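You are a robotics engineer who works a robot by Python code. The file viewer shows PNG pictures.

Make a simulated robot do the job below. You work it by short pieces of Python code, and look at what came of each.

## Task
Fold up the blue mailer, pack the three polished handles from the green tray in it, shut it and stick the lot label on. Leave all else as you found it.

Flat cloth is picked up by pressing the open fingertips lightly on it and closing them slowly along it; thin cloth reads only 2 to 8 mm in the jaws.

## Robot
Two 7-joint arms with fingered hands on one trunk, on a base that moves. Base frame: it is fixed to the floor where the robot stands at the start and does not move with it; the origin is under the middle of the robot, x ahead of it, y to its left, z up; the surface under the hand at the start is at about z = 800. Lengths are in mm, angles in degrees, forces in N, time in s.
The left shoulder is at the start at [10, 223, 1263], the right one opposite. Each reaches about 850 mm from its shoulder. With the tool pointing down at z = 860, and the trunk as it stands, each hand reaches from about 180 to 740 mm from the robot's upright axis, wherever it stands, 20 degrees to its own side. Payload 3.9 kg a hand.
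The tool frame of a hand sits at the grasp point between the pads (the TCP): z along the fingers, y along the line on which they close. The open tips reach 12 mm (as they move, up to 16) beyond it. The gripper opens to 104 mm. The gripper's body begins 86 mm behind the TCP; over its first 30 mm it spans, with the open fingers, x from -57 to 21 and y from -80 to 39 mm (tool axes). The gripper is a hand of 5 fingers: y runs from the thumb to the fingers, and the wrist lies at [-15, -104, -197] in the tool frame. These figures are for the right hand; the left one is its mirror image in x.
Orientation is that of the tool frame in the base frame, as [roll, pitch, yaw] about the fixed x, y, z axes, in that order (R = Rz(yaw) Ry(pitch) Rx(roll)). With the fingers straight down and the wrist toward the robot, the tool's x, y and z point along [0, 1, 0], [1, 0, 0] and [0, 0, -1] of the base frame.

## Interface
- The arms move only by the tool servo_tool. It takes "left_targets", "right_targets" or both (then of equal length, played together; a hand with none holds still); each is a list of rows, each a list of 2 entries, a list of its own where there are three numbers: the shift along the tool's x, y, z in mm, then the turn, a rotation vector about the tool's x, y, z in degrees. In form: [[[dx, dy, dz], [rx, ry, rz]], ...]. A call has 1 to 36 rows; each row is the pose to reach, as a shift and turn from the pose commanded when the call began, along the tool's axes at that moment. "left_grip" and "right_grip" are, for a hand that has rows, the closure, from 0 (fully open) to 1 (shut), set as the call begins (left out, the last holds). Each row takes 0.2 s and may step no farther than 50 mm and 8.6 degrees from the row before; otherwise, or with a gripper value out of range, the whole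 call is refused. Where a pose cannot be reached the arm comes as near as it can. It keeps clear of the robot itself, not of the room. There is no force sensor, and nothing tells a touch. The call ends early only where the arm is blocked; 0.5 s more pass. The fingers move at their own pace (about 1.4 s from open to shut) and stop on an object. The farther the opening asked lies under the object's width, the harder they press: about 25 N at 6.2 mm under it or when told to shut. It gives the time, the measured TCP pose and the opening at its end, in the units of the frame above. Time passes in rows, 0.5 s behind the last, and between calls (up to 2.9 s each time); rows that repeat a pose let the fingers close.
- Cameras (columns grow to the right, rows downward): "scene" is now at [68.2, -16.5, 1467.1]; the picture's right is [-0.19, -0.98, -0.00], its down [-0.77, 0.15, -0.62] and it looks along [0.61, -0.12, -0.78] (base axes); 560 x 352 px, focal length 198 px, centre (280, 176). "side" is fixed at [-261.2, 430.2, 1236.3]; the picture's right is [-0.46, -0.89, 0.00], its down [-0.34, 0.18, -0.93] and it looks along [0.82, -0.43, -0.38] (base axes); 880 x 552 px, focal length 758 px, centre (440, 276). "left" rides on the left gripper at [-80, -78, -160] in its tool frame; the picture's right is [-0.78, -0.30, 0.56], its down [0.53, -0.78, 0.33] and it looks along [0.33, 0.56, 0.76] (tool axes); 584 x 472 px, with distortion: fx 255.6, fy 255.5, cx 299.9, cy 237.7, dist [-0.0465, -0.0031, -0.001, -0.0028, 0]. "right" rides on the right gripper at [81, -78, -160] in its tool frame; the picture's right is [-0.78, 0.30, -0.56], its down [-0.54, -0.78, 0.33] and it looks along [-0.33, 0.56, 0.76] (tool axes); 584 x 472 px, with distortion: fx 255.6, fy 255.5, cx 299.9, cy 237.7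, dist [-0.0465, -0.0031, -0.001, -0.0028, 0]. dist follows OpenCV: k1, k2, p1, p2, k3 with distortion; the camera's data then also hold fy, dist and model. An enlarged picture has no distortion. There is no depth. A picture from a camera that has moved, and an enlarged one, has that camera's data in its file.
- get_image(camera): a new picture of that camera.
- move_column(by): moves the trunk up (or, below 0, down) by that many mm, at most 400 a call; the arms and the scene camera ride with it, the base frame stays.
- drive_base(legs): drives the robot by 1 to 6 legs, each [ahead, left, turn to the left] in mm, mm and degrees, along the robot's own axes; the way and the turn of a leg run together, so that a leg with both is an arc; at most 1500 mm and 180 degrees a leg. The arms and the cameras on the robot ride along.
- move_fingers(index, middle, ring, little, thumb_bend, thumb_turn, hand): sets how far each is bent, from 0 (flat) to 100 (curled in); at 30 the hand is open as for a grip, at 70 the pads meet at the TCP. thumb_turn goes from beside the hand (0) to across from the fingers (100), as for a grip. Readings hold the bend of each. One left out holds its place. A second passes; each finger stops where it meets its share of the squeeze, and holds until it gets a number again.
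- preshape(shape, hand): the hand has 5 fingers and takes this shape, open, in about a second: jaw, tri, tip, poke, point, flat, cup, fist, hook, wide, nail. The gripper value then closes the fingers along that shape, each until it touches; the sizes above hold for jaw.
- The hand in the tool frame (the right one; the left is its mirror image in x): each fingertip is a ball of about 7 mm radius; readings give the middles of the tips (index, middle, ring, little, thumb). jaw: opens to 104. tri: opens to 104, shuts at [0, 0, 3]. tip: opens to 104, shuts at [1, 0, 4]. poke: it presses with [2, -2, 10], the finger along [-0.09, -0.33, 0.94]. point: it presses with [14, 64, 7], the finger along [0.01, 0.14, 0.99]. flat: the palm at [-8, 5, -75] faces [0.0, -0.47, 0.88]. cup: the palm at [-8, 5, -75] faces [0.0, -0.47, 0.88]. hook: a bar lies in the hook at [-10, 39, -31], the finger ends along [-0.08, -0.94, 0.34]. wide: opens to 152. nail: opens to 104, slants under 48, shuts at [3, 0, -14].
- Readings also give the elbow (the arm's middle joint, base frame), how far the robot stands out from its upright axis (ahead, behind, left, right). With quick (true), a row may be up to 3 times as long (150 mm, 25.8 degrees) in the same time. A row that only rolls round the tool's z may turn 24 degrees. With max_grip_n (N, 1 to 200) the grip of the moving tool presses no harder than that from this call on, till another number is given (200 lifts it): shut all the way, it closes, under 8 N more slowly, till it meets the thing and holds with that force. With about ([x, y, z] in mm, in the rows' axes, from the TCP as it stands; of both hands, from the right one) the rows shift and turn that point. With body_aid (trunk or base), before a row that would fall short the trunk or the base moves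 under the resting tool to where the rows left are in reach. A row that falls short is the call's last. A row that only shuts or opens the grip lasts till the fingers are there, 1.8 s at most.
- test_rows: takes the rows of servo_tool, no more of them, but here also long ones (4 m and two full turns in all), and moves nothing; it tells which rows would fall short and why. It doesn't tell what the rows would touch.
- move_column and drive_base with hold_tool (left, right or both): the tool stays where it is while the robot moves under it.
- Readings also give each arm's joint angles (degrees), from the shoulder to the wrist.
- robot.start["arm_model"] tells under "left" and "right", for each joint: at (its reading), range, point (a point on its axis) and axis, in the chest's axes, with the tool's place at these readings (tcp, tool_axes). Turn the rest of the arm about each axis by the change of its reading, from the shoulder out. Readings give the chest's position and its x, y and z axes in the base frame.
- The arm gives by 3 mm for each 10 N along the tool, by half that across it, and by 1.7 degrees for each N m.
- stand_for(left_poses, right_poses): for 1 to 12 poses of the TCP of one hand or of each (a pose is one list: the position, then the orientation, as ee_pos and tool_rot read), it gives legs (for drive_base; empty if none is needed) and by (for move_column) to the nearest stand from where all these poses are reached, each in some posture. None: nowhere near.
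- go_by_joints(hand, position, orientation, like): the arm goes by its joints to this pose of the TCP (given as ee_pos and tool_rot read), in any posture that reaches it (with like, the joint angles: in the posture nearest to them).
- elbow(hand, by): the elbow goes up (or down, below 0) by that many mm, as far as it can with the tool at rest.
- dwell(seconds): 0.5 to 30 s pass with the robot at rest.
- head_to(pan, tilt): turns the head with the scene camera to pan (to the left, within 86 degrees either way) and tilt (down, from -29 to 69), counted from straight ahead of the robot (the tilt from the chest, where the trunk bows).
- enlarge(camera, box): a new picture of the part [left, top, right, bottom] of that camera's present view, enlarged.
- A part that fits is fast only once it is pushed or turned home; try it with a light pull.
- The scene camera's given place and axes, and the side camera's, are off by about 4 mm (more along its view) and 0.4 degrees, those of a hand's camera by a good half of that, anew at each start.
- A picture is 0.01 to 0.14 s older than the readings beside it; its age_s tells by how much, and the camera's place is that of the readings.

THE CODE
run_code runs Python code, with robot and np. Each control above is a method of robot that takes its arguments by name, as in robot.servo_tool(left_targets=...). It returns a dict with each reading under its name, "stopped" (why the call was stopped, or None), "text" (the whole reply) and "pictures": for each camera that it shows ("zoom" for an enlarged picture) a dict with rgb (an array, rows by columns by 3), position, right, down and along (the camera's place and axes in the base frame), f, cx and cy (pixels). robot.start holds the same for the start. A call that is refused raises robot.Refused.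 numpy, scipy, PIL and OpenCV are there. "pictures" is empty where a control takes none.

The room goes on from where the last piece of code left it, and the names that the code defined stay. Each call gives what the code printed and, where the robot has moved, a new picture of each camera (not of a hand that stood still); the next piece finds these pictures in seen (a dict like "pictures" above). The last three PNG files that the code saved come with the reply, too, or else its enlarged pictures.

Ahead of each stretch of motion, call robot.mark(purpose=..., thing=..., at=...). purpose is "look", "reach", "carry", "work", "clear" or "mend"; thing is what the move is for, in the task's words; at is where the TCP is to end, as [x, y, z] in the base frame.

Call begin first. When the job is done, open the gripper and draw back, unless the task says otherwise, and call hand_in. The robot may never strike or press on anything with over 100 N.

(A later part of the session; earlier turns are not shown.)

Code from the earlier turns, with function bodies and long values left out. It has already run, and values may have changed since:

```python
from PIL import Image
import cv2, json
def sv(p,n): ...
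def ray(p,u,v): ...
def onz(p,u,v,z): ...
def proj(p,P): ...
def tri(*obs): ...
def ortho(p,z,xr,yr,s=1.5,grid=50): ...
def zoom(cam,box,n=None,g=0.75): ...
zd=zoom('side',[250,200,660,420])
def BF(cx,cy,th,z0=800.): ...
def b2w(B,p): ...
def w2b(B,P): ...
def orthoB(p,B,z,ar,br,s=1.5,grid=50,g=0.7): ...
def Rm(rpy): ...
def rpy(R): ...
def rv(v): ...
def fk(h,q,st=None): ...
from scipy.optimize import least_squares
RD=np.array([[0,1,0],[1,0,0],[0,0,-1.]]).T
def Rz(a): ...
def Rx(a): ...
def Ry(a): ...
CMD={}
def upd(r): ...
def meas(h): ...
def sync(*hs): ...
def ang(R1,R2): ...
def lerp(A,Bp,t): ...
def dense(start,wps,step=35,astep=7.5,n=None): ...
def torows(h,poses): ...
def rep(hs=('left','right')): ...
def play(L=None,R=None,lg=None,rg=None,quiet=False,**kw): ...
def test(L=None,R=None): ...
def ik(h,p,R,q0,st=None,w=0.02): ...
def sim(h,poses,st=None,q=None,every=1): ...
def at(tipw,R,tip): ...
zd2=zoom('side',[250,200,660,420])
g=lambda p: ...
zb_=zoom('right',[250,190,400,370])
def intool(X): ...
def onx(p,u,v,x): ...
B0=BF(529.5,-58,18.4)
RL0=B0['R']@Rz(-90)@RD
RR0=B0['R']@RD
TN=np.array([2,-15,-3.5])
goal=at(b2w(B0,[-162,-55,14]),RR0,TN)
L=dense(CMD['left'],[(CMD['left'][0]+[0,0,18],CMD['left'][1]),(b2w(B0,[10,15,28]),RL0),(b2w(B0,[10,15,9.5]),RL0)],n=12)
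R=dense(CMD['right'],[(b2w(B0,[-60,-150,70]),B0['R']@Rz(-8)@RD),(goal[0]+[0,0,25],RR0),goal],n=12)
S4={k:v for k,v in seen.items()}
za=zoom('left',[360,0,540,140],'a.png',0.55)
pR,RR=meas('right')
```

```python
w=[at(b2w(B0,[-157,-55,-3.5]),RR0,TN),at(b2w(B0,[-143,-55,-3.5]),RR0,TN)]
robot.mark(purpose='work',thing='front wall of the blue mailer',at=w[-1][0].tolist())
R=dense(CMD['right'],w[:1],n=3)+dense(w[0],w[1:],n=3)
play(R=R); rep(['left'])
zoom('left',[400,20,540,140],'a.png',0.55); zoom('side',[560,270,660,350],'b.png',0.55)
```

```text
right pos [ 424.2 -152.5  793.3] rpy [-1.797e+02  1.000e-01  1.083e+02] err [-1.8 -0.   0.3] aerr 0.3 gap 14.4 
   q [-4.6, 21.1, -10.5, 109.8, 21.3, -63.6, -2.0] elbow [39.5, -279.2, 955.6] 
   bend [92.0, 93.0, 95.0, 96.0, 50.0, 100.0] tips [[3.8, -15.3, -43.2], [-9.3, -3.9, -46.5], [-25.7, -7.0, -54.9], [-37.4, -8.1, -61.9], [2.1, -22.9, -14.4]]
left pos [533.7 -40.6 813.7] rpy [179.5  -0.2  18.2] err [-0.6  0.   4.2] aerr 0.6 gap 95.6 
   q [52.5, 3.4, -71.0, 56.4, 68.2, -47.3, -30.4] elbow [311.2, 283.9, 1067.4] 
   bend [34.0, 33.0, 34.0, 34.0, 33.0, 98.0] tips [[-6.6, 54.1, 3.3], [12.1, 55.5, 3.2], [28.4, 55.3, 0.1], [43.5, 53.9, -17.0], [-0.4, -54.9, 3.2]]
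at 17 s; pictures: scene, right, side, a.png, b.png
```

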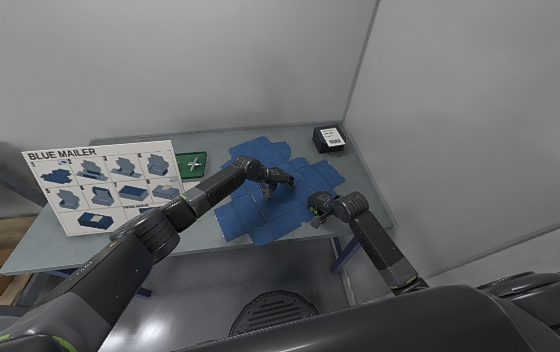

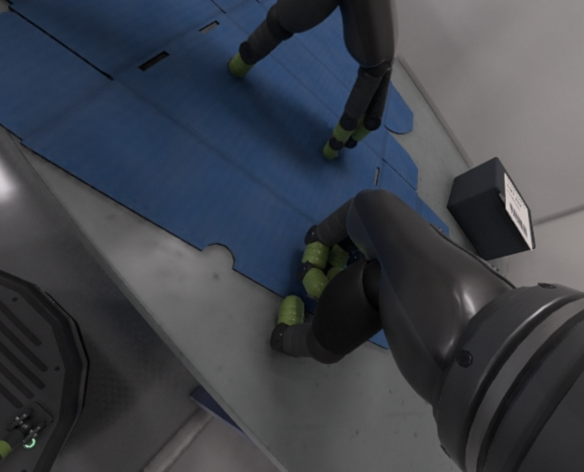

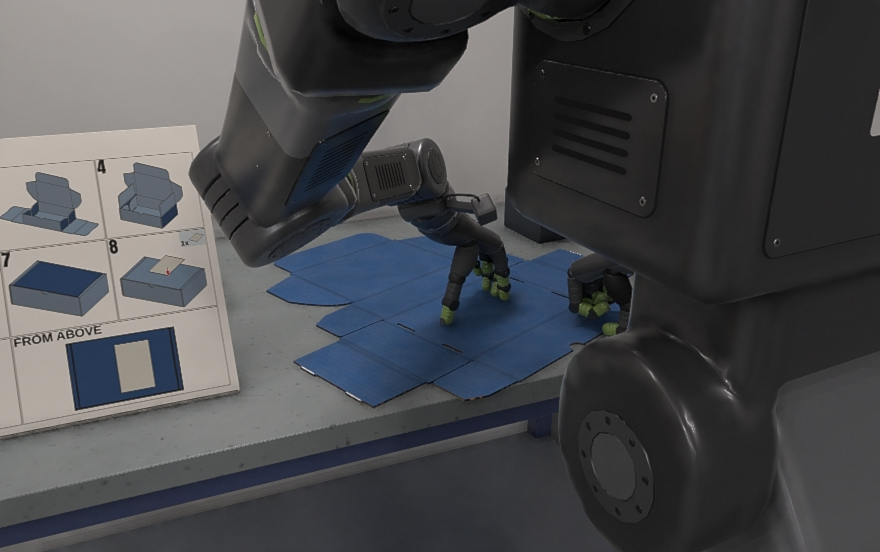

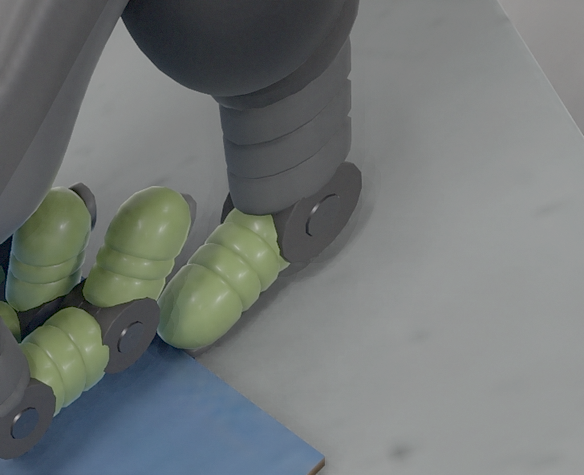

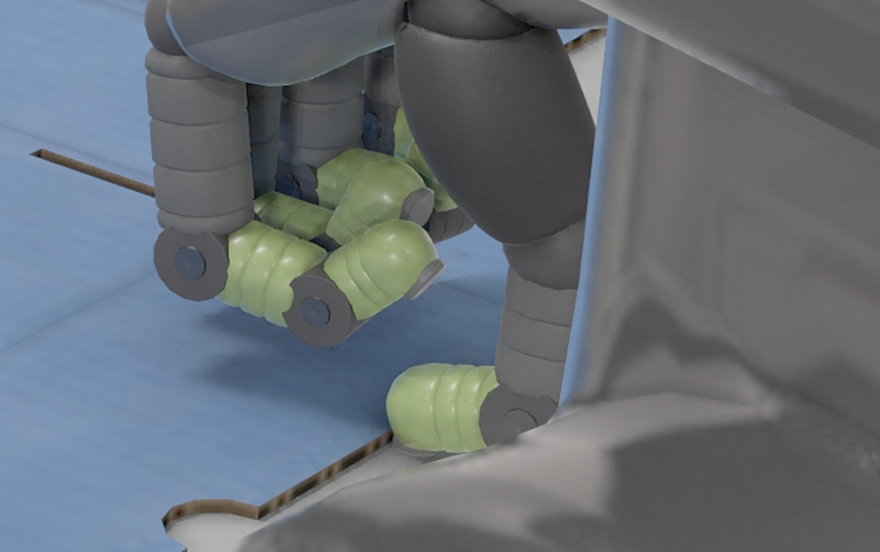

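```python
zd3=zoom('side',[250,200,660,420])
A,Bq=g(zd2),g(zd3)
def shift(A,Bq,pts,h=14,m_=10):
    for (u,v) in pts:
        t=A[v-h:v+h,u-h:u+h]; s=Bq[v-h-m_:v+h+m_,u-h-m_:u+h+m_]
        m=cv2.matchTemplate(s,t,cv2.TM_CCOEFF_NORMED); j=np.unravel_index(m.argmax(),m.shape); print((u,v),j[1]-m_,j[0]-m_,m.max().round(2))
shift(A,Bq,[(120,400),(265,475),(45,235),(460,460),(150,310),(700,350),(665,150)])
zoom('left',[425,75,485,125],'a.png',0.5); zoom('side',[590,315,630,345],'b.png',0.5); zoom('right',[255,275,325,345],'c.png',0.5)
```

```text
(120, 400) -1 -1 0.98
(265, 475) 0 -1 0.95
(45, 235) 0 0 0.99
(460, 460) 0 0 0.76
(150, 310) 0 0 0.98
(700, 350) 0 0 0.75
(665, 150) 0 0 0.68
at 17 s; pictures: a.png, b.png, c.png
```

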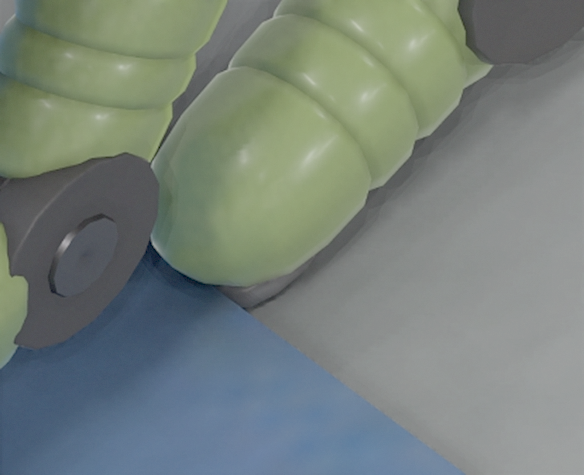

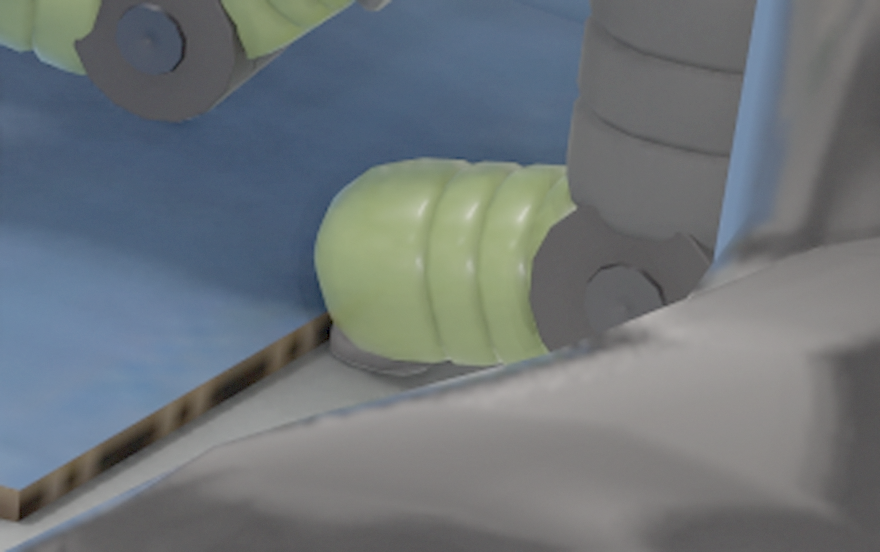

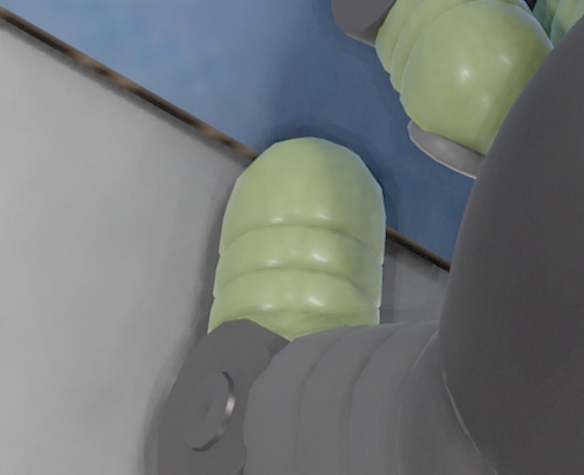

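```python
p0,R0=CMD['right']
K=R0.T@(b2w(B0,[-148,-54,1.2])-p0); print(K)
def fw(beta,r,pitch=0,b=-54,pt=None,B=None):
    B=B or B0; t=np.radians(beta)
    return at(b2w(B,[-76.5-r*np.cos(t),b,1.2+r*np.sin(t)]),B['R']@Ry(-pitch)@RD,K if pt is None else pt)
R=[fw(-1,70.5),fw(-1,68.5),fw(3,68.3),fw(8,68),fw(14,68),fw(20,68)]
robot.mark(purpose='work',thing='front wall of the blue mailer',at=R[-1][0].tolist())
play(R=R); rep(['left'])
zoom('left',[380,0,540,130],'a.png',0.55); zoom('side',[550,260,660,360],'b.png',0.55)
```

```text
[  3.  -20.   -8.2]
right pos [ 432.6 -150.4  818.3] rpy [-1.798e+02  1.000e-01  1.083e+02] err [-0.6 -0.3  2. ] aerr 0.2 gap 14.4 
   q [-2.3, 21.3, -10.4, 112.2, 21.6, -67.9, -0.8] elbow [51.6, -279.6, 955.3] 
   bend [92.0, 93.0, 95.0, 96.0, 50.0, 100.0] tips [[3.8, -15.3, -43.2], [-9.3, -3.9, -46.5], [-25.7, -7.0, -54.9], [-37.4, -8.1, -61.9], [1.8, -23.0, -14.9]]
left pos [535.  -42.  814.8] rpy [ 1.793e+02 -1.000e-01  1.820e+01] err [ 0.7 -1.4  5.3] aerr 0.7 gap 94.8 
   q [52.4, 3.2, -70.8, 56.1, 68.5, -47.1, -30.7] elbow [309.0, 278.6, 1069.4] 
   bend [34.0, 34.0, 34.0, 34.0, 34.0, 97.0] tips [[-6.6, 54.1, 3.3], [10.8, 54.5, 4.5], [28.4, 55.3, 0.1], [43.5, 53.9, -17.0], [-0.4, -54.9, 3.2]]
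at 19 s; pictures: scene, right, side, a.png, b.png
```

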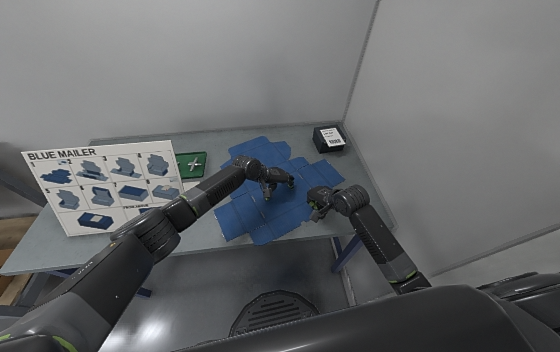

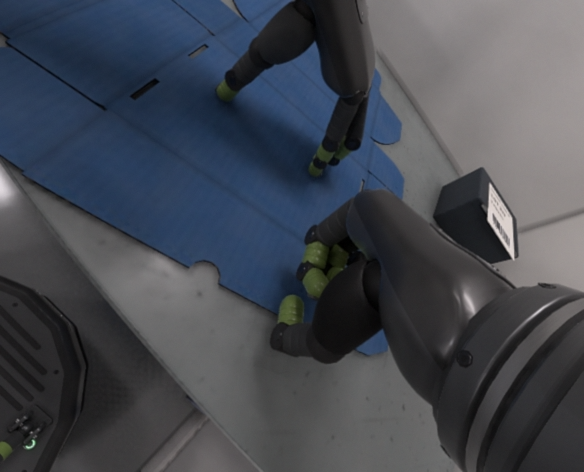

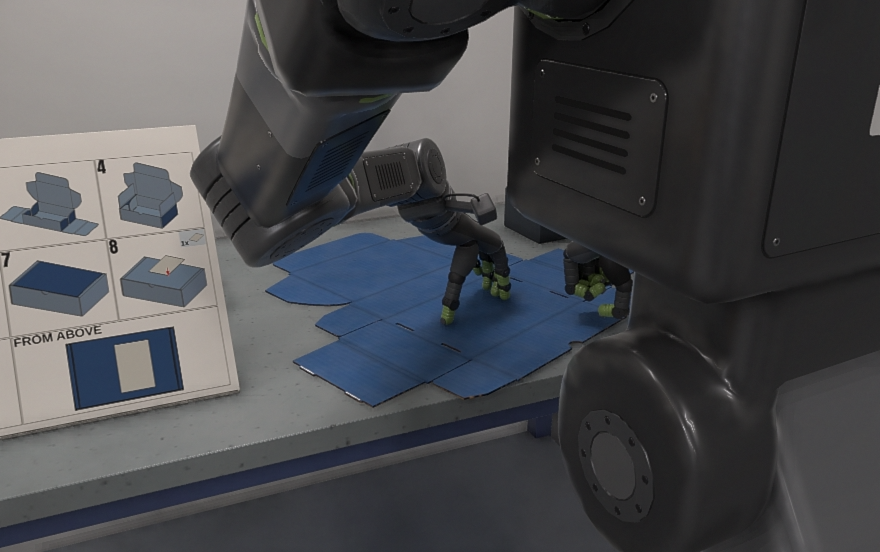

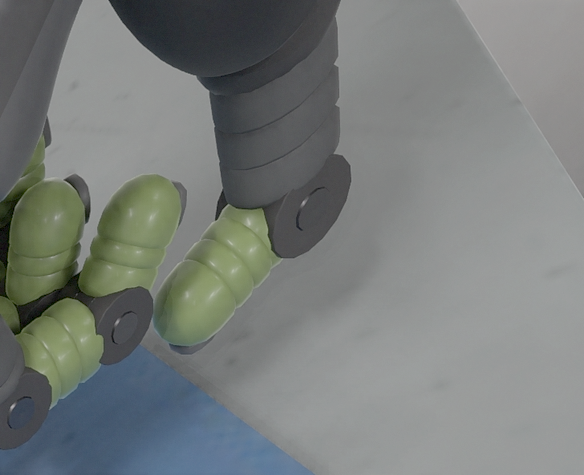

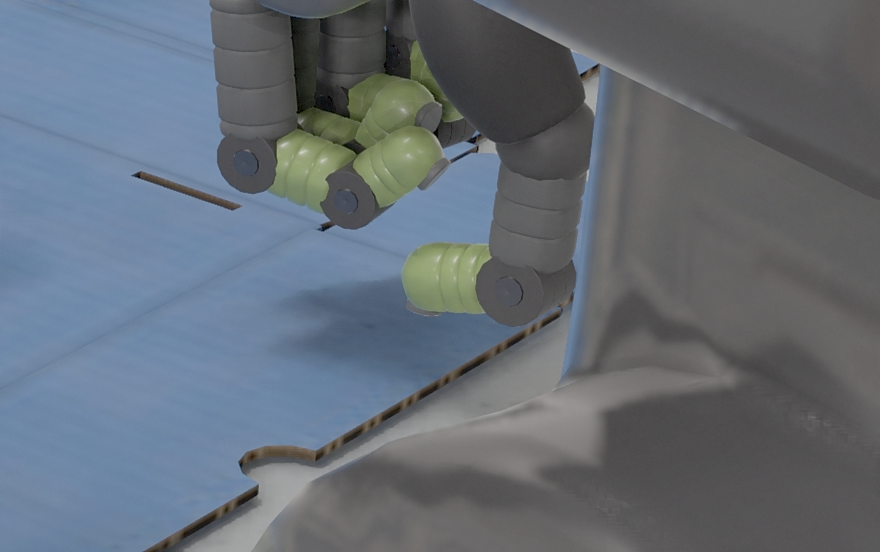

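```python
S5={k:v for k,v in seen.items()}
zd4=zoom('side',[250,200,660,420],'a.png')
A,Bq=g(zd3),g(zd4)
shift(A,Bq,[(120,400),(265,475),(45,235),(460,460),(400,432),(150,310),(700,350),(665,150),(435,357)],m_=14)
Image.fromarray(orthoB(S5['right'],B0,3,(-200,100),(-150,200),2.2)).save('b.png')
zoom('side',[420,340,600,420],'c.png',0.6)
```

```text
(120, 400) -1 0 0.97
(265, 475) -1 -1 0.97
(45, 235) -2 0 0.98
(460, 460) -1 -3 0.95
(400, 432) -1 -2 0.95
(150, 310) -3 -1 0.98
(700, 350) -2 -3 0.81
(665, 150) -6 -1 0.86
(435, 357) 0 0 0.94
at 19 s; pictures: a.png, b.png, c.png
```

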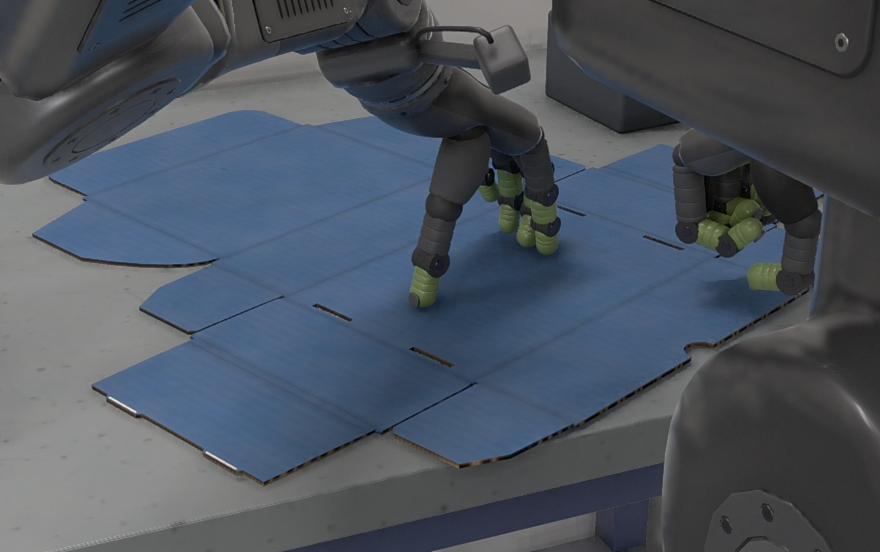

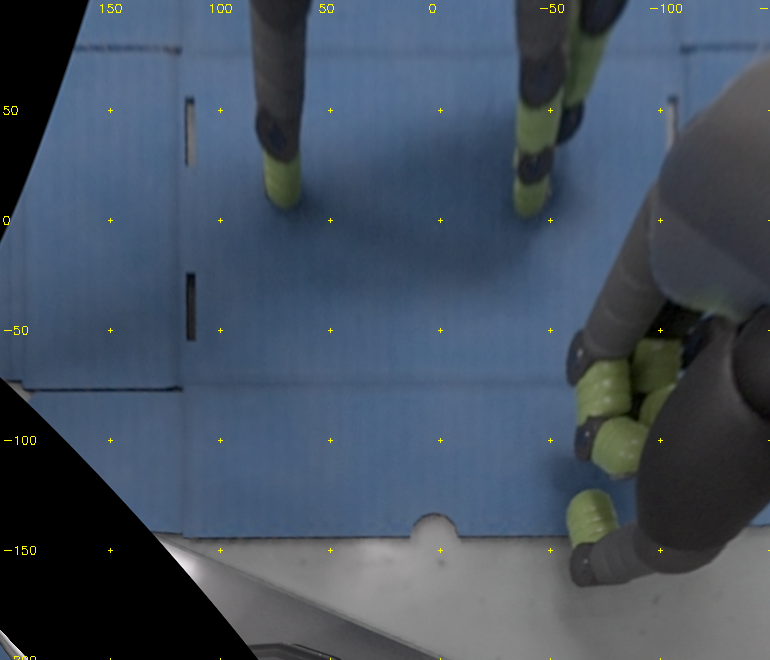

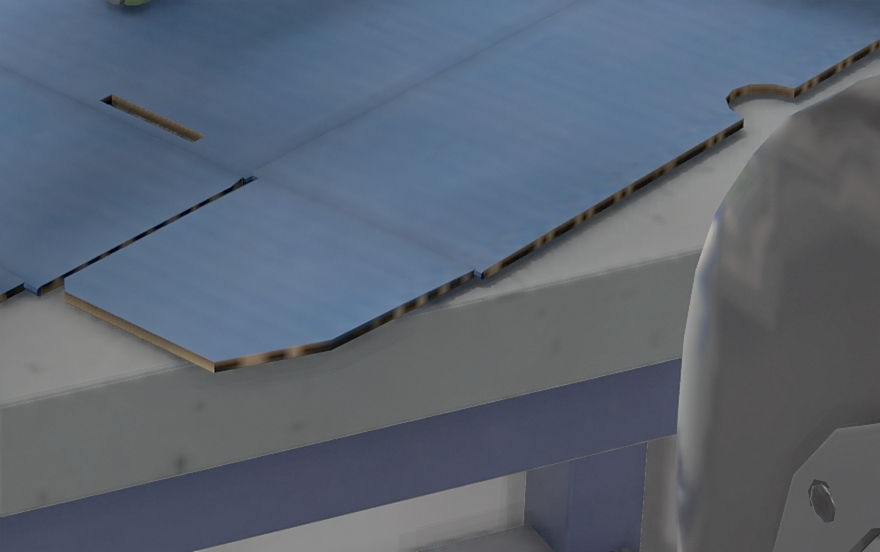

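```python
B0=BF(*(b2w(B0,[3.5,0.5,0])[:2]),18.6)
def fw0(a,z,b=-54): return at(b2w(B0,[a,b,z]),B0['R']@RD,K)
R=dense(CMD['right'],[fw0(-154,10),fw0(-154,-1.3)],n=4)
L=dense(CMD['left'],[(CMD['left'][0]+[0,0,-4],CMD['left'][1])],n=4)
robot.mark(purpose='mend',thing='front wall of the blue mailer',at=R[-1][0].tolist())
play(L,R)
zoom('left',[425,75,495,135],'a.png',0.5); zoom('side',[585,310,635,345],'b.png',0.5)
```

```text
left pos [534.6 -42.5 812.3] rpy [ 1.788e+02 -1.000e-01  1.830e+01] err [ 0.3 -1.9  6.8] aerr 1.2 gap 92.8 
   q [52.3, 3.0, -70.7, 55.7, 68.6, -46.7, -31.1] elbow [310.6, 282.0, 1068.1] 
   bend [34.0, 34.0, 34.0, 34.0, 35.0, 98.0] tips [[-6.6, 54.1, 3.3], [10.8, 54.5, 4.5], [28.4, 55.3, 0.1], [43.5, 53.9, -17.0], [-0.4, -54.9, 3.2]]
right pos [ 420.5 -152.7  792.7] rpy [1.799e+02 1.000e-01 1.087e+02] err [-3.3  0.5  2.2] aerr 0.2 gap 13.4 
   q [-5.2, 21.4, -10.6, 110.0, 21.4, -62.7, -2.1] elbow [33.3, -278.5, 957.0] 
   bend [92.0, 93.0, 95.0, 96.0, 50.0, 100.0] tips [[3.8, -15.3, -43.2], [-9.3, -3.9, -46.5], [-25.7, -7.0, -54.9], [-37.4, -8.1, -61.9], [1.8, -23.0, -14.9]]
at 20 s; pictures: scene, right, side, a.png, b.png
```

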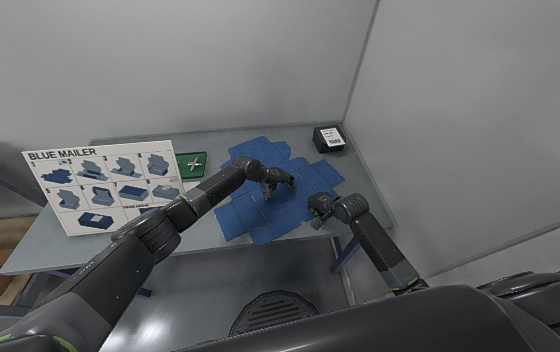

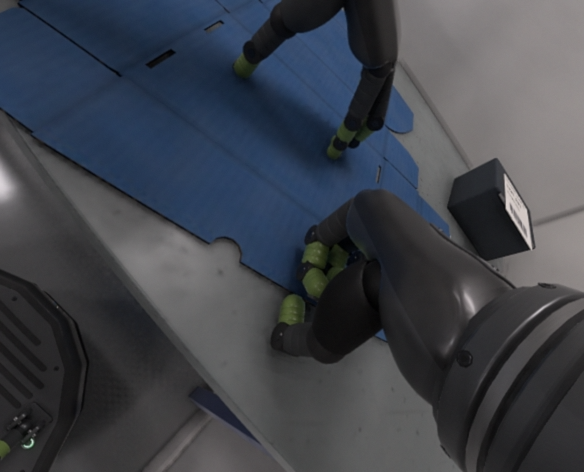

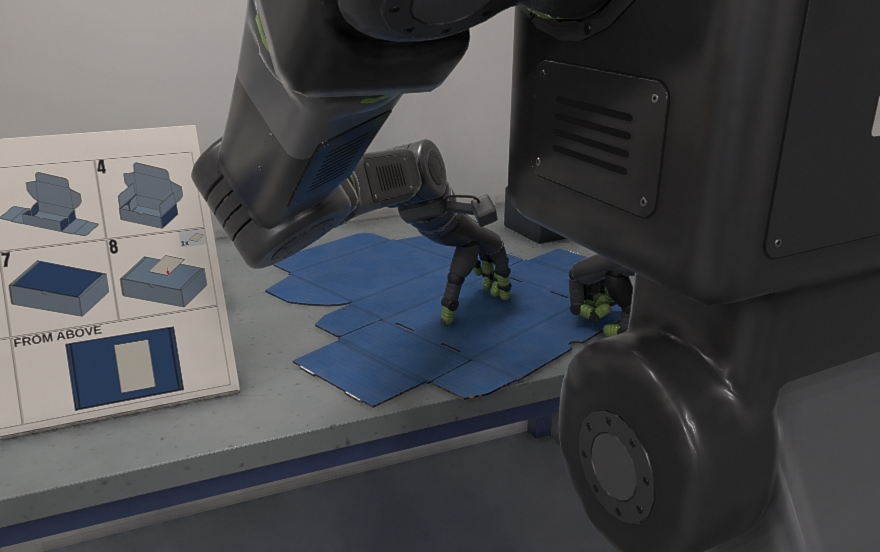

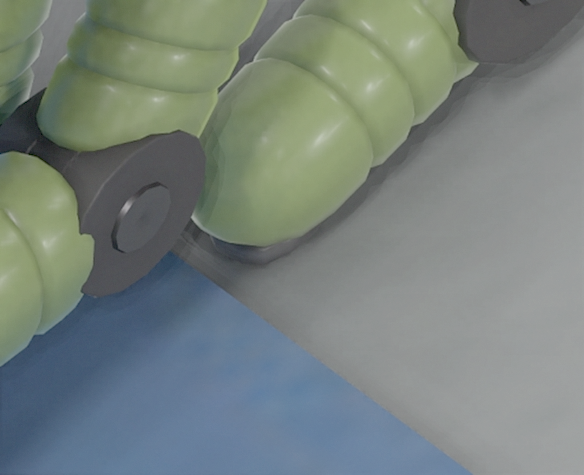

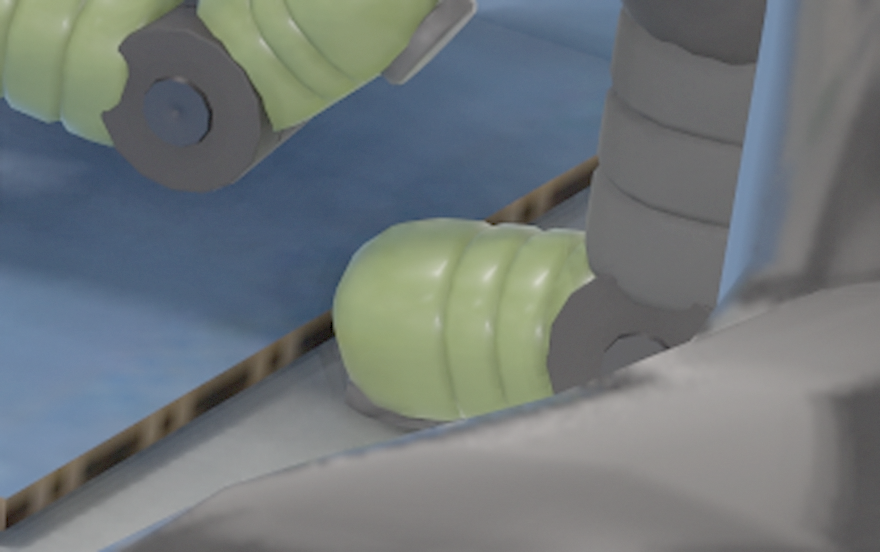

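```python
R=[fw0(-149,-1.0),fw0(-144.5,-0.8),fw(0,67.5),fw(4,67.2),fw(10,67),fw(18,66.8),fw(27,66.5),fw(36,66.3),fw(45,66)]
robot.mark(purpose='work',thing='front wall of the blue mailer',at=R[-1][0].tolist())
play(R=R); rep(['left'])
zoom('left',[340,0,540,160],'a.png',0.55); zoom('side',[420,250,660,410],'b.png',0.55)
```

```text
right pos [ 448.2 -144.2  838. ] rpy [-1.799e+02  1.000e-01  1.086e+02] err [-4.9 -0.8 -1.7] aerr 0.1 gap 16.7 
   q [1.9, 20.3, -10.7, 112.3, 21.8, -72.1, -0.8] elbow [74.8, -271.9, 955.2] 
   bend [92.0, 93.0, 95.0, 96.0, 50.0, 100.0] tips [[3.8, -15.3, -43.2], [-9.3, -3.9, -46.5], [-25.7, -7.0, -54.9], [-37.4, -8.1, -61.9], [2.1, -24.9, -13.1]]
left pos [536.4 -41.  812.2] rpy [179.   -0.4  18.5] err [ 2.1 -0.4  6.7] aerr 1.1 gap 92.8 
   q [52.4, 3.2, -70.6, 55.9, 68.4, -46.7, -30.8] elbow [310.4, 280.0, 1068.1] 
   bend [34.0, 34.0, 34.0, 34.0, 35.0, 98.0] tips [[-6.6, 54.1, 3.3], [12.2, 52.7, 4.4], [28.4, 55.3, 0.1], [43.5, 53.9, -17.0], [0.3, -54.9, 2.7]]
at 22 s; pictures: scene, right, side, a.png, b.png
```

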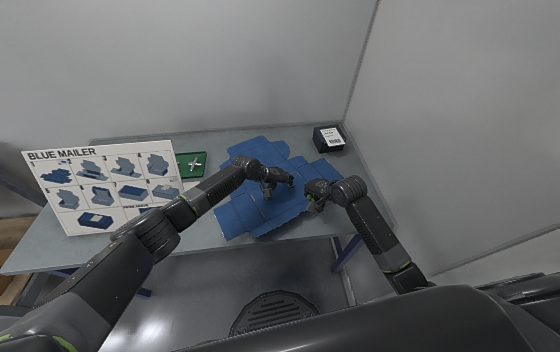

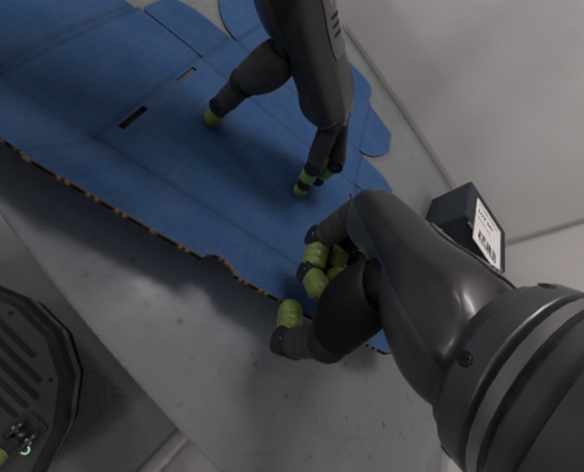

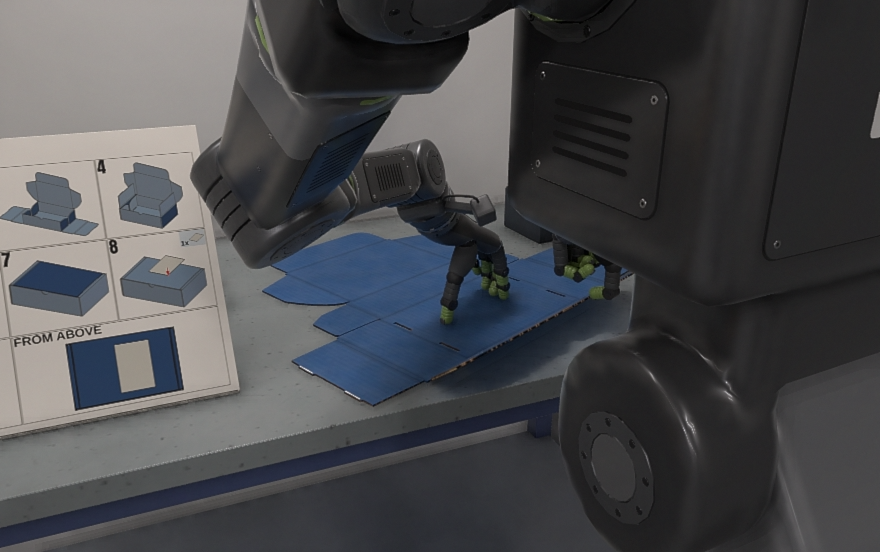

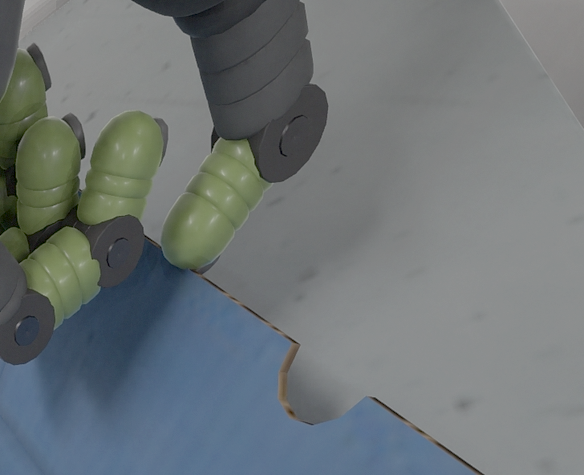

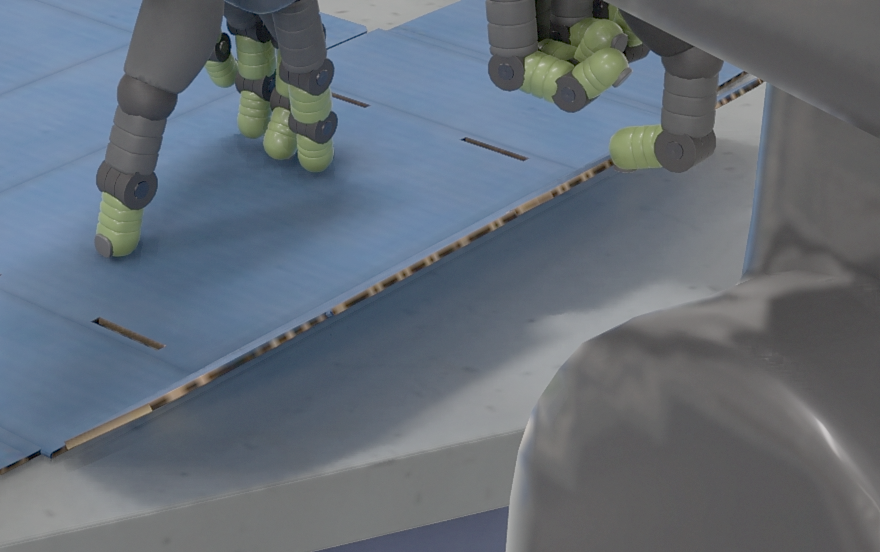

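```python
R=[fw(50,66.8,5),fw(57,67,11),fw(64,67,17),fw(72,67,23),fw(80,67,29),fw(88,66.5,34),fw(96,66,38),fw(104,65,40),fw(112,63.5,40),fw(118,62,40)]
robot.mark(purpose='work',thing='front wall of the blue mailer',at=R[-1][0].tolist())
sim('right',R,every=4); test(R=R)
play(R=R); rep(['left'])
zoom('side',[380,220,660,410],'b.png',0.55)
```

```text
0 tcp [ 457. -142.  846.] q [  0.  20. -10. 113.  22. -66.  -2.] e 0.0 0.0 elb [  65. -273.  956.] wr [ 347. -195. 1033.]
4 tcp [ 488. -132.  870.] q [ -8.  20.  -7. 112.  26. -35.  -8.] e 0.0 0.0 elb [  22. -272.  956.] wr [ 315. -206.  992.]
8 tcp [ 520. -121.  867.] q [ -5.  21. -12. 102.  30. -16. -11.] e 0.0 0.0 elb [  35. -276.  956.] wr [ 329. -201.  951.]
9 tcp [ 525. -119.  863.] q [ -4.  20. -13. 101.  30. -15. -12.] e 0.0 0.0 elb [  41. -274.  956.] wr [ 334. -199.  947.]
every row is in reach
right fingertips at the last pose, as now bent (base frame): [[485.0, -127.0, 886.0], [495.0, -138.0, 897.0], [493.0, -155.0, 901.0], [492.0, -168.0, 906.0], [497.0, -126.0, 857.0]]
right pos [ 523.4 -117.8  864.9] rpy [140.1   0.2 108.9] err [-2.   1.2  2.4] aerr 0.4 gap 12.6 
   q [-4.9, 20.3, -12.3, 102.4, 29.8, -16.1, -11.7] elbow [38.5, -274.3, 953.6] 
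   bend [92.0, 93.0, 95.0, 96.0, 50.0, 100.0] tips [[3.8, -15.3, -43.2], [-9.3, -3.9, -46.5], [-25.7, -7.0, -54.9], [-37.4, -8.1, -61.9], [1.7, -21.4, -15.9]]
left pos [536.  -40.8 813.5] rpy [179.   -0.3  18.5] err [ 1.7 -0.2  8. ] aerr 1.0 gap 91.9 
   q [52.4, 3.2, -70.7, 55.9, 68.4, -46.8, -30.7] elbow [308.2, 279.0, 1068.2] 
   bend [34.0, 34.0, 34.0, 34.0, 36.0, 98.0] tips [[-6.6, 54.1, 3.3], [11.0, 54.6, 4.6], [28.4, 55.3, 0.1], [43.5, 53.9, -17.0], [-0.5, -52.5, 2.7]]
at 25 s; pictures: scene, right, side, b.png
```

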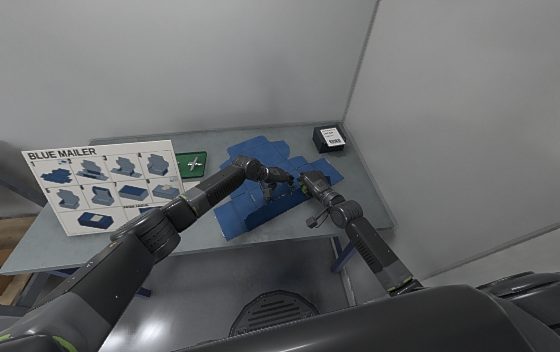

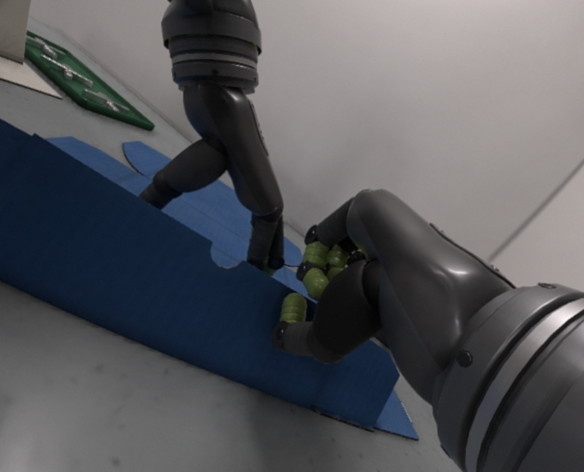

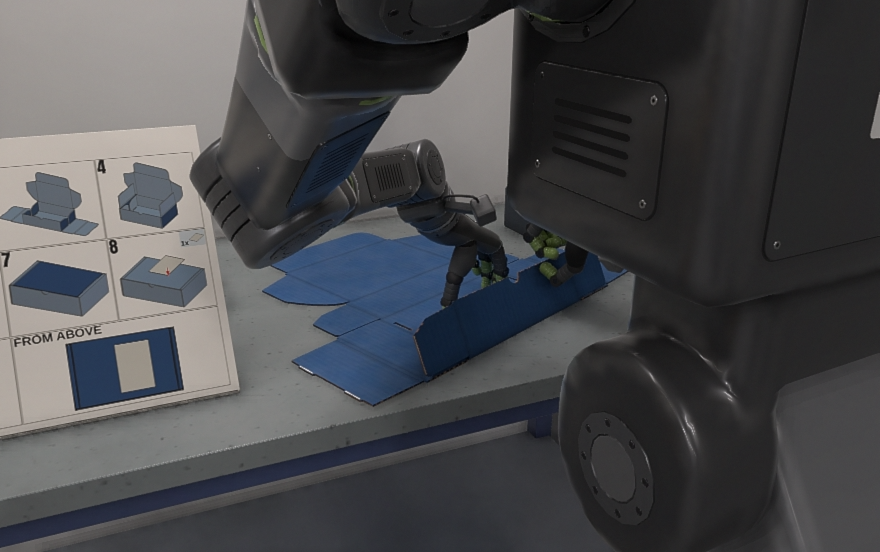

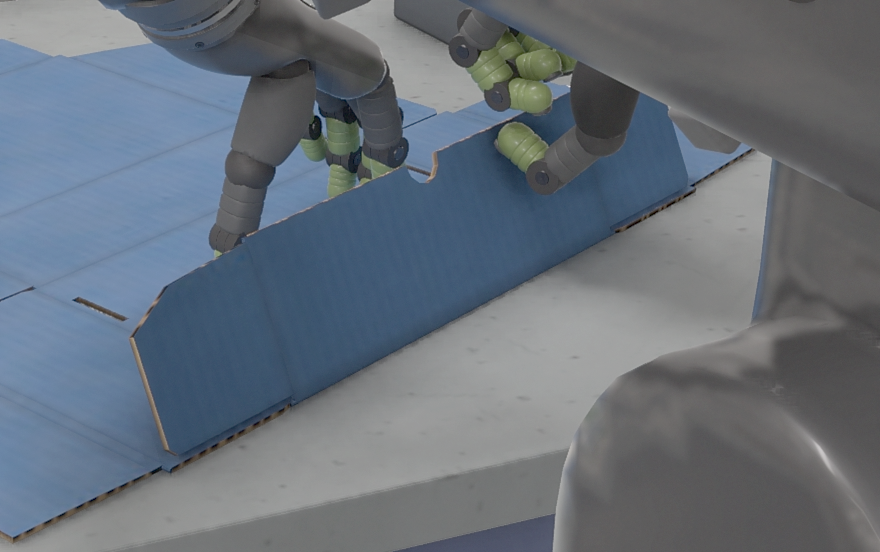

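```python
S6={k:v for k,v in seen.items()}
zt6=zoom('right',[0,10,170,150],'c.png',0.6)
HZ=1.5
def hinge(pt,ax,deg):
    R=rv(np.array(ax,float)*deg); T=np.eye(4); T[:3,:3]=R; T[:3,3]=np.array(pt,float)-R@np.array(pt,float); return T
def panels(A,hz=None):
    hz=HZ if hz is None else hz
    g_=lambda k:A.get(k,0.); out={}
    out['base']=(np.eye(4),[(-76.5,-118),(-76.5,118),(76.5,118),(76.5,-118)])
    Tf=hinge((-76.5,0,hz),(0,1,0),g_('F')); out['F']=(Tf,[(-76.5,-114.5),(-148,-114.5),(-148,-10),(-138,0),(-148,10),(-148,114.5),(-76.5,114.5)])
    Tb=hinge((76.5,0,hz),(0,-1,0),g_('B')); out['B']=(Tb,[(76.5,-114.5),(148,-114.5),(148,114.5),(76.5,114.5)])
    Tl=Tb@hinge((148,0,hz),(0,-1,0),g_('lid')); out['lid']=(Tl,[(148,-107),(297,-107),(297,107),(148,107)])
    out['tuck']=(Tl@hinge((297,0,hz),(0,-1,0),g_('tuck')),[(297,-102),(342,-102),(356,-96),(362,-82),(362,82),(356,96),(342,102),(297,102)])
    for s,n in((1,'l'),(-1,'r')):
        out['eF'+n]=(Tf@hinge((0,s*114.5,hz),(s,0,0),g_('eF'+n)),[(-79.5,s*114.5),(-145.5,s*114.5),(-142,s*162),(-129,s*187),(-79.5,s*187)])
        out['eB'+n]=(Tb@hinge((0,s*114.5,hz),(s,0,0),g_('eB'+n)),[(79.5,s*114.5),(145.5,s*114.5),(142,s*162),(129,s*187),(79.5,s*187)])
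        out['fl'+n]=(Tl@hinge((0,s*107,hz),(s,0,0),g_('fl'+n)),[(150,s*107),(154,s*124),(165,s*139),(186,s*155),(213,s*168.5),(269,s*168.5),(290,s*107)])
        T1=hinge((0,s*118,hz),(s,0,0),g_('S'+n)); out['S'+n]=(T1,[(-77.5,s*118),(-77.5,s*189),(77.5,s*189),(77.5,s*118)])
        T2=T1@hinge((0,s*189,hz),(s,0,0),g_('I'+n)/2); T3=T2@hinge((0,s*196.5,hz),(s,0,0),g_('I'+n)/2)
        out['T'+n]=(T2,[(-74,s*189),(-74,s*196.5),(74,s*196.5),(74,s*189)])
        out['I'+n]=(T3,[(-73.5,s*196.5),(-71,s*264.5),(71,s*264.5),(73.5,s*196.5)])
    return out
def ppt(B,A,name,a,b,z=1.5):
    T=panels(A)[name][0]; return b2w(B,(T@np.array([a,b,z,1.]))[:3])
def overlay(p,B,A,n=None,g=0.6,only=None,z=1.5):
    im=np.ascontiguousarray((255*(np.asarray(p['rgb'])/255.)**g).astype(np.uint8))
    for k,(T,poly) in panels(A).items():
        if only and k not in only: continue
        Q=np.array([[a,b,z,1.] for a,b in poly+[poly[0]]])
        Q=np.concatenate([np.linspace(Q[i],Q[i+1],6) for i in range(len(Q)-1)])
        W=b2w(B,(Q@T.T)[:,:3]); q=W-np.array(p['position']); zc=q@np.array(p['along'])
        ok=(zc>20)&(np.linalg.norm(q,axis=1)<zc*2.3); uv=proj(p,W)-0.5
        for i in range(len(uv)-1):
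            if ok[i] and ok[i+1]: cv2.line(im,tuple((uv[i]*8).astype(int).tolist()),tuple((uv[i+1]*8).astype(int).tolist()),(255,220,0),1,cv2.LINE_AA,3)
    if n: Image.fromarray(im).save(n)
    return im
# side-camera correction from the flat blank at the start (true pose about 529.5,-58,18.4)
Bs=BF(529.5,-58,18.4)
obs=[((-71,264.5,3),(265,482)),((71,264.5,3),(94,385)),((71,-264.5,3),(667,145)),((-71,-264.5,3),(829,193)),((269,168.5,3),(36,235)),((-129,187,3),(461,465)),((269,-168.5,3),(392,114)),((-148,10,3),(693,360)),((-129,-187,3),(847,249))]
def corr(p,c):
    q=dict(p); Rr=rv(c[:3])
    for k in('right','down','along'): q[k]=Rr@np.array(p[k])
    q['position']=np.array(p['position'])+c[3:]; return q
def f(c): return np.r_[np.concatenate([proj(corr(zd,c),b2w(Bs,P))-uv for P,uv in obs]),c[:3]/0.4*0.7,c[3:]/4*0.7]
s=least_squares(f,np.zeros(6)); CS=s.x; print(CS.round(2),s.fun.round(1))
def side(box,n=None,g=0.6): return corr(zoom('side',box,n,g),CS)
B0=BF(*(b2w(B0,[2.5,1.5,0])[:2]),18.9)
overlay(side([250,200,660,420]),B0,{'F':118},'a.png'); overlay(S6['right'],B0,{'F':118},'b.png');
```

```text
[-0.03  0.05  0.09 -2.63 -4.1  -2.03] [ 0.5  0.2  0.1 -0.3 -1.8 -0.2  0.7  0.4  0.4 -0.7 -1.9  0.9  0.4  0.7
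  2.5 -0.5 -1.  -0.5 -0.1  0.1  0.2 -0.5 -0.7 -0.4]
at 25 s; pictures: c.png, a.png, b.png
```

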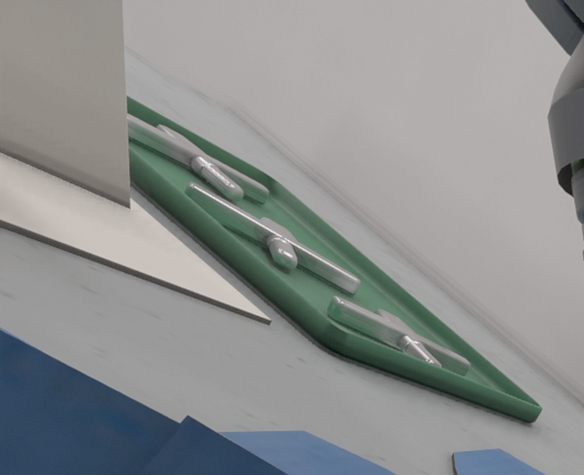

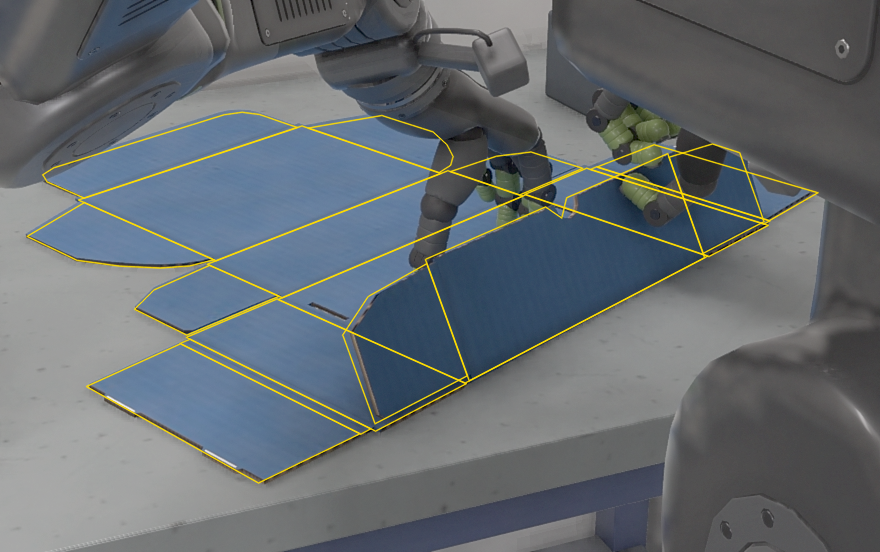

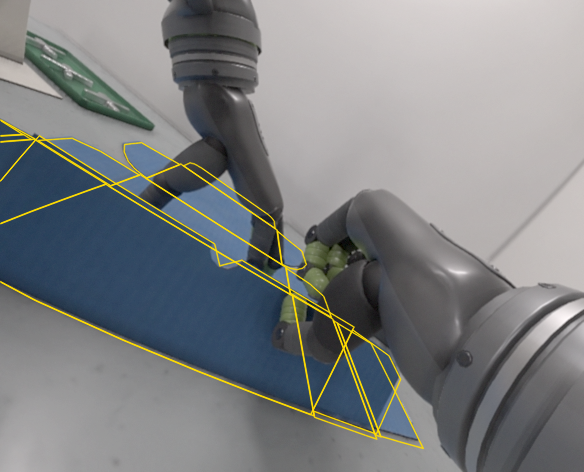

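```python
R=[fw(108,64,38),fw(96,68,34),fw(84,74,28),fw(76,82,22)]
robot.mark(purpose='clear',thing='front wall of the blue mailer',at=R[-1][0].tolist())
play(R=R)
HZ=3
overlay(side([350,230,660,420]),B0,{'F':90},'a.png',only=['F','eFl','eFr']);
```

```text
right pos [ 482.  -131.6  880.2] rpy [158.1   0.3 108.9] err [-0.3  0.7 -0.5] aerr 0.3 gap 14.0 
   q [-4.9, 19.6, -7.1, 116.1, 23.5, -48.5, -4.7] elbow [37.0, -271.6, 955.0] 
   bend [92.0, 93.0, 95.0, 96.0, 50.0, 100.0] tips [[3.8, -15.3, -43.2], [-9.3, -3.9, -46.5], [-25.7, -7.0, -54.9], [-37.4, -8.1, -61.9], [2.0, -22.9, -15.2]]
at 26 s; pictures: scene, right, side, a.png
```

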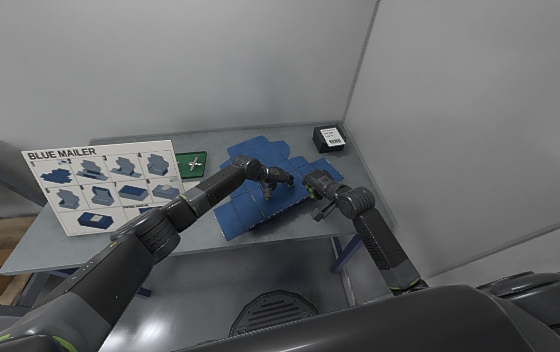

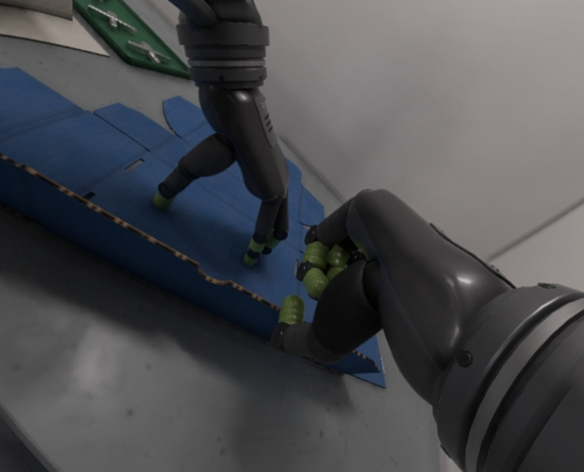

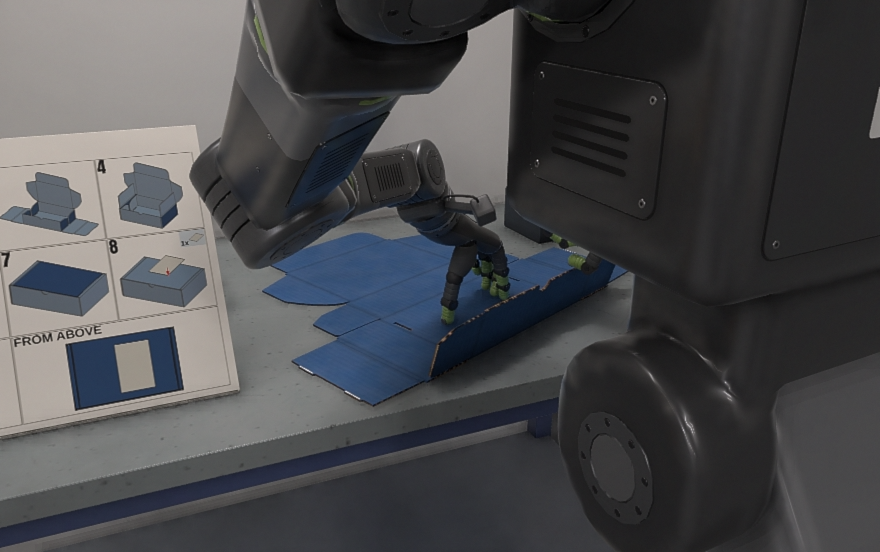

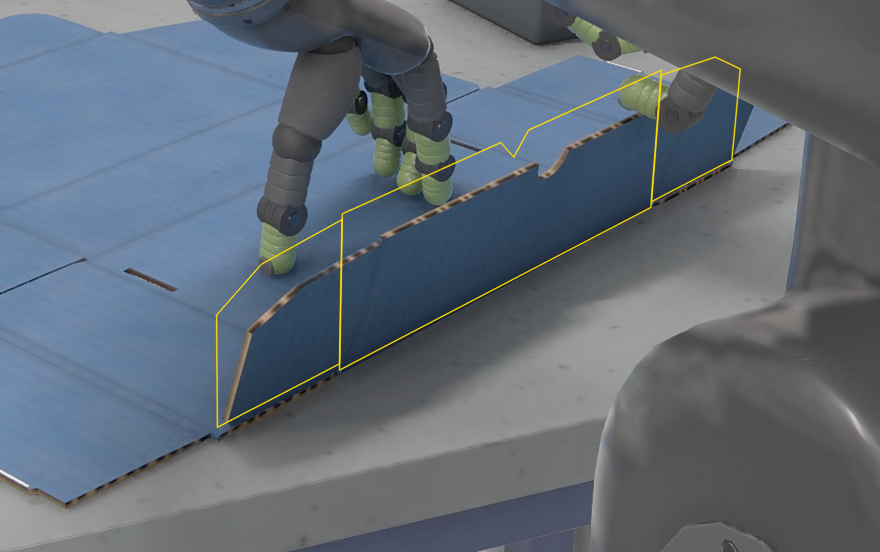

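```python
def fit(B,A,obs,free,pose=True,w=0.0):
    def un(x):
        A2=dict(A); A2.update(dict(zip(free,x[3:]))); 
        return (BF(B['o'][0]+x[0],B['o'][1]+x[1],B['th']+x[2]) if pose else B),A2
    def f(x):
        B2,A2=un(x); r=[]
        for p,name,pt,uv in obs:
            W=ppt(B2,A2,name,*pt); d=np.linalg.norm(W-np.array(p['position']))
            r.append((proj(p,W)-uv)*d/p['f'])
        return np.r_[np.concatenate(r),x[:3]*(w+1e-3)]
    s=least_squares(f,np.r_[0,0,0,[A.get(k,0) for k in free]]); B2,A2=un(s.x)
    print('B',B2['o'][:2].round(1),round(B2['th'],2),{k:round(float(v),1) for k,v in A2.items()},'res mm',s.fun[:-3].round(1).tolist())
    return B2,A2
z=side([350,230,660,420])
B0,A=fit(B0,{'F':72},[(z,'F',(-148,114.5,1.5),(383,236)),(z,'F',(-148,10,1.5),(537,164)),(z,'F',(-148,-10,1.5),(567,147)),(z,'eFl',(-129,187,1.5),(249,330)),(z,'Il',(-71,264.5,3),(66,500)),(z,'Ir',(71,-264.5,3),(581,56)),(z,'base',(56,111.5,3),(127,270)),(z,'base',(24,111.5,3),(174,289)),(z,'Sl',(-77.5,189,3),(219,435))],['F','eFl'])
```

```text
B [535.8 -55.7] 19.18 {'F': 73.5, 'eFl': 0.3} res mm [0.2, -0.7, 1.2, -1.6, 0.1, 0.2, -0.3, 0.4, -1.0, 0.8, -0.5, 0.1, -0.0, -0.2, 0.9, 0.9, -0.7, -0.5]
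at 26 s; pictures: 080_zoom.png
```

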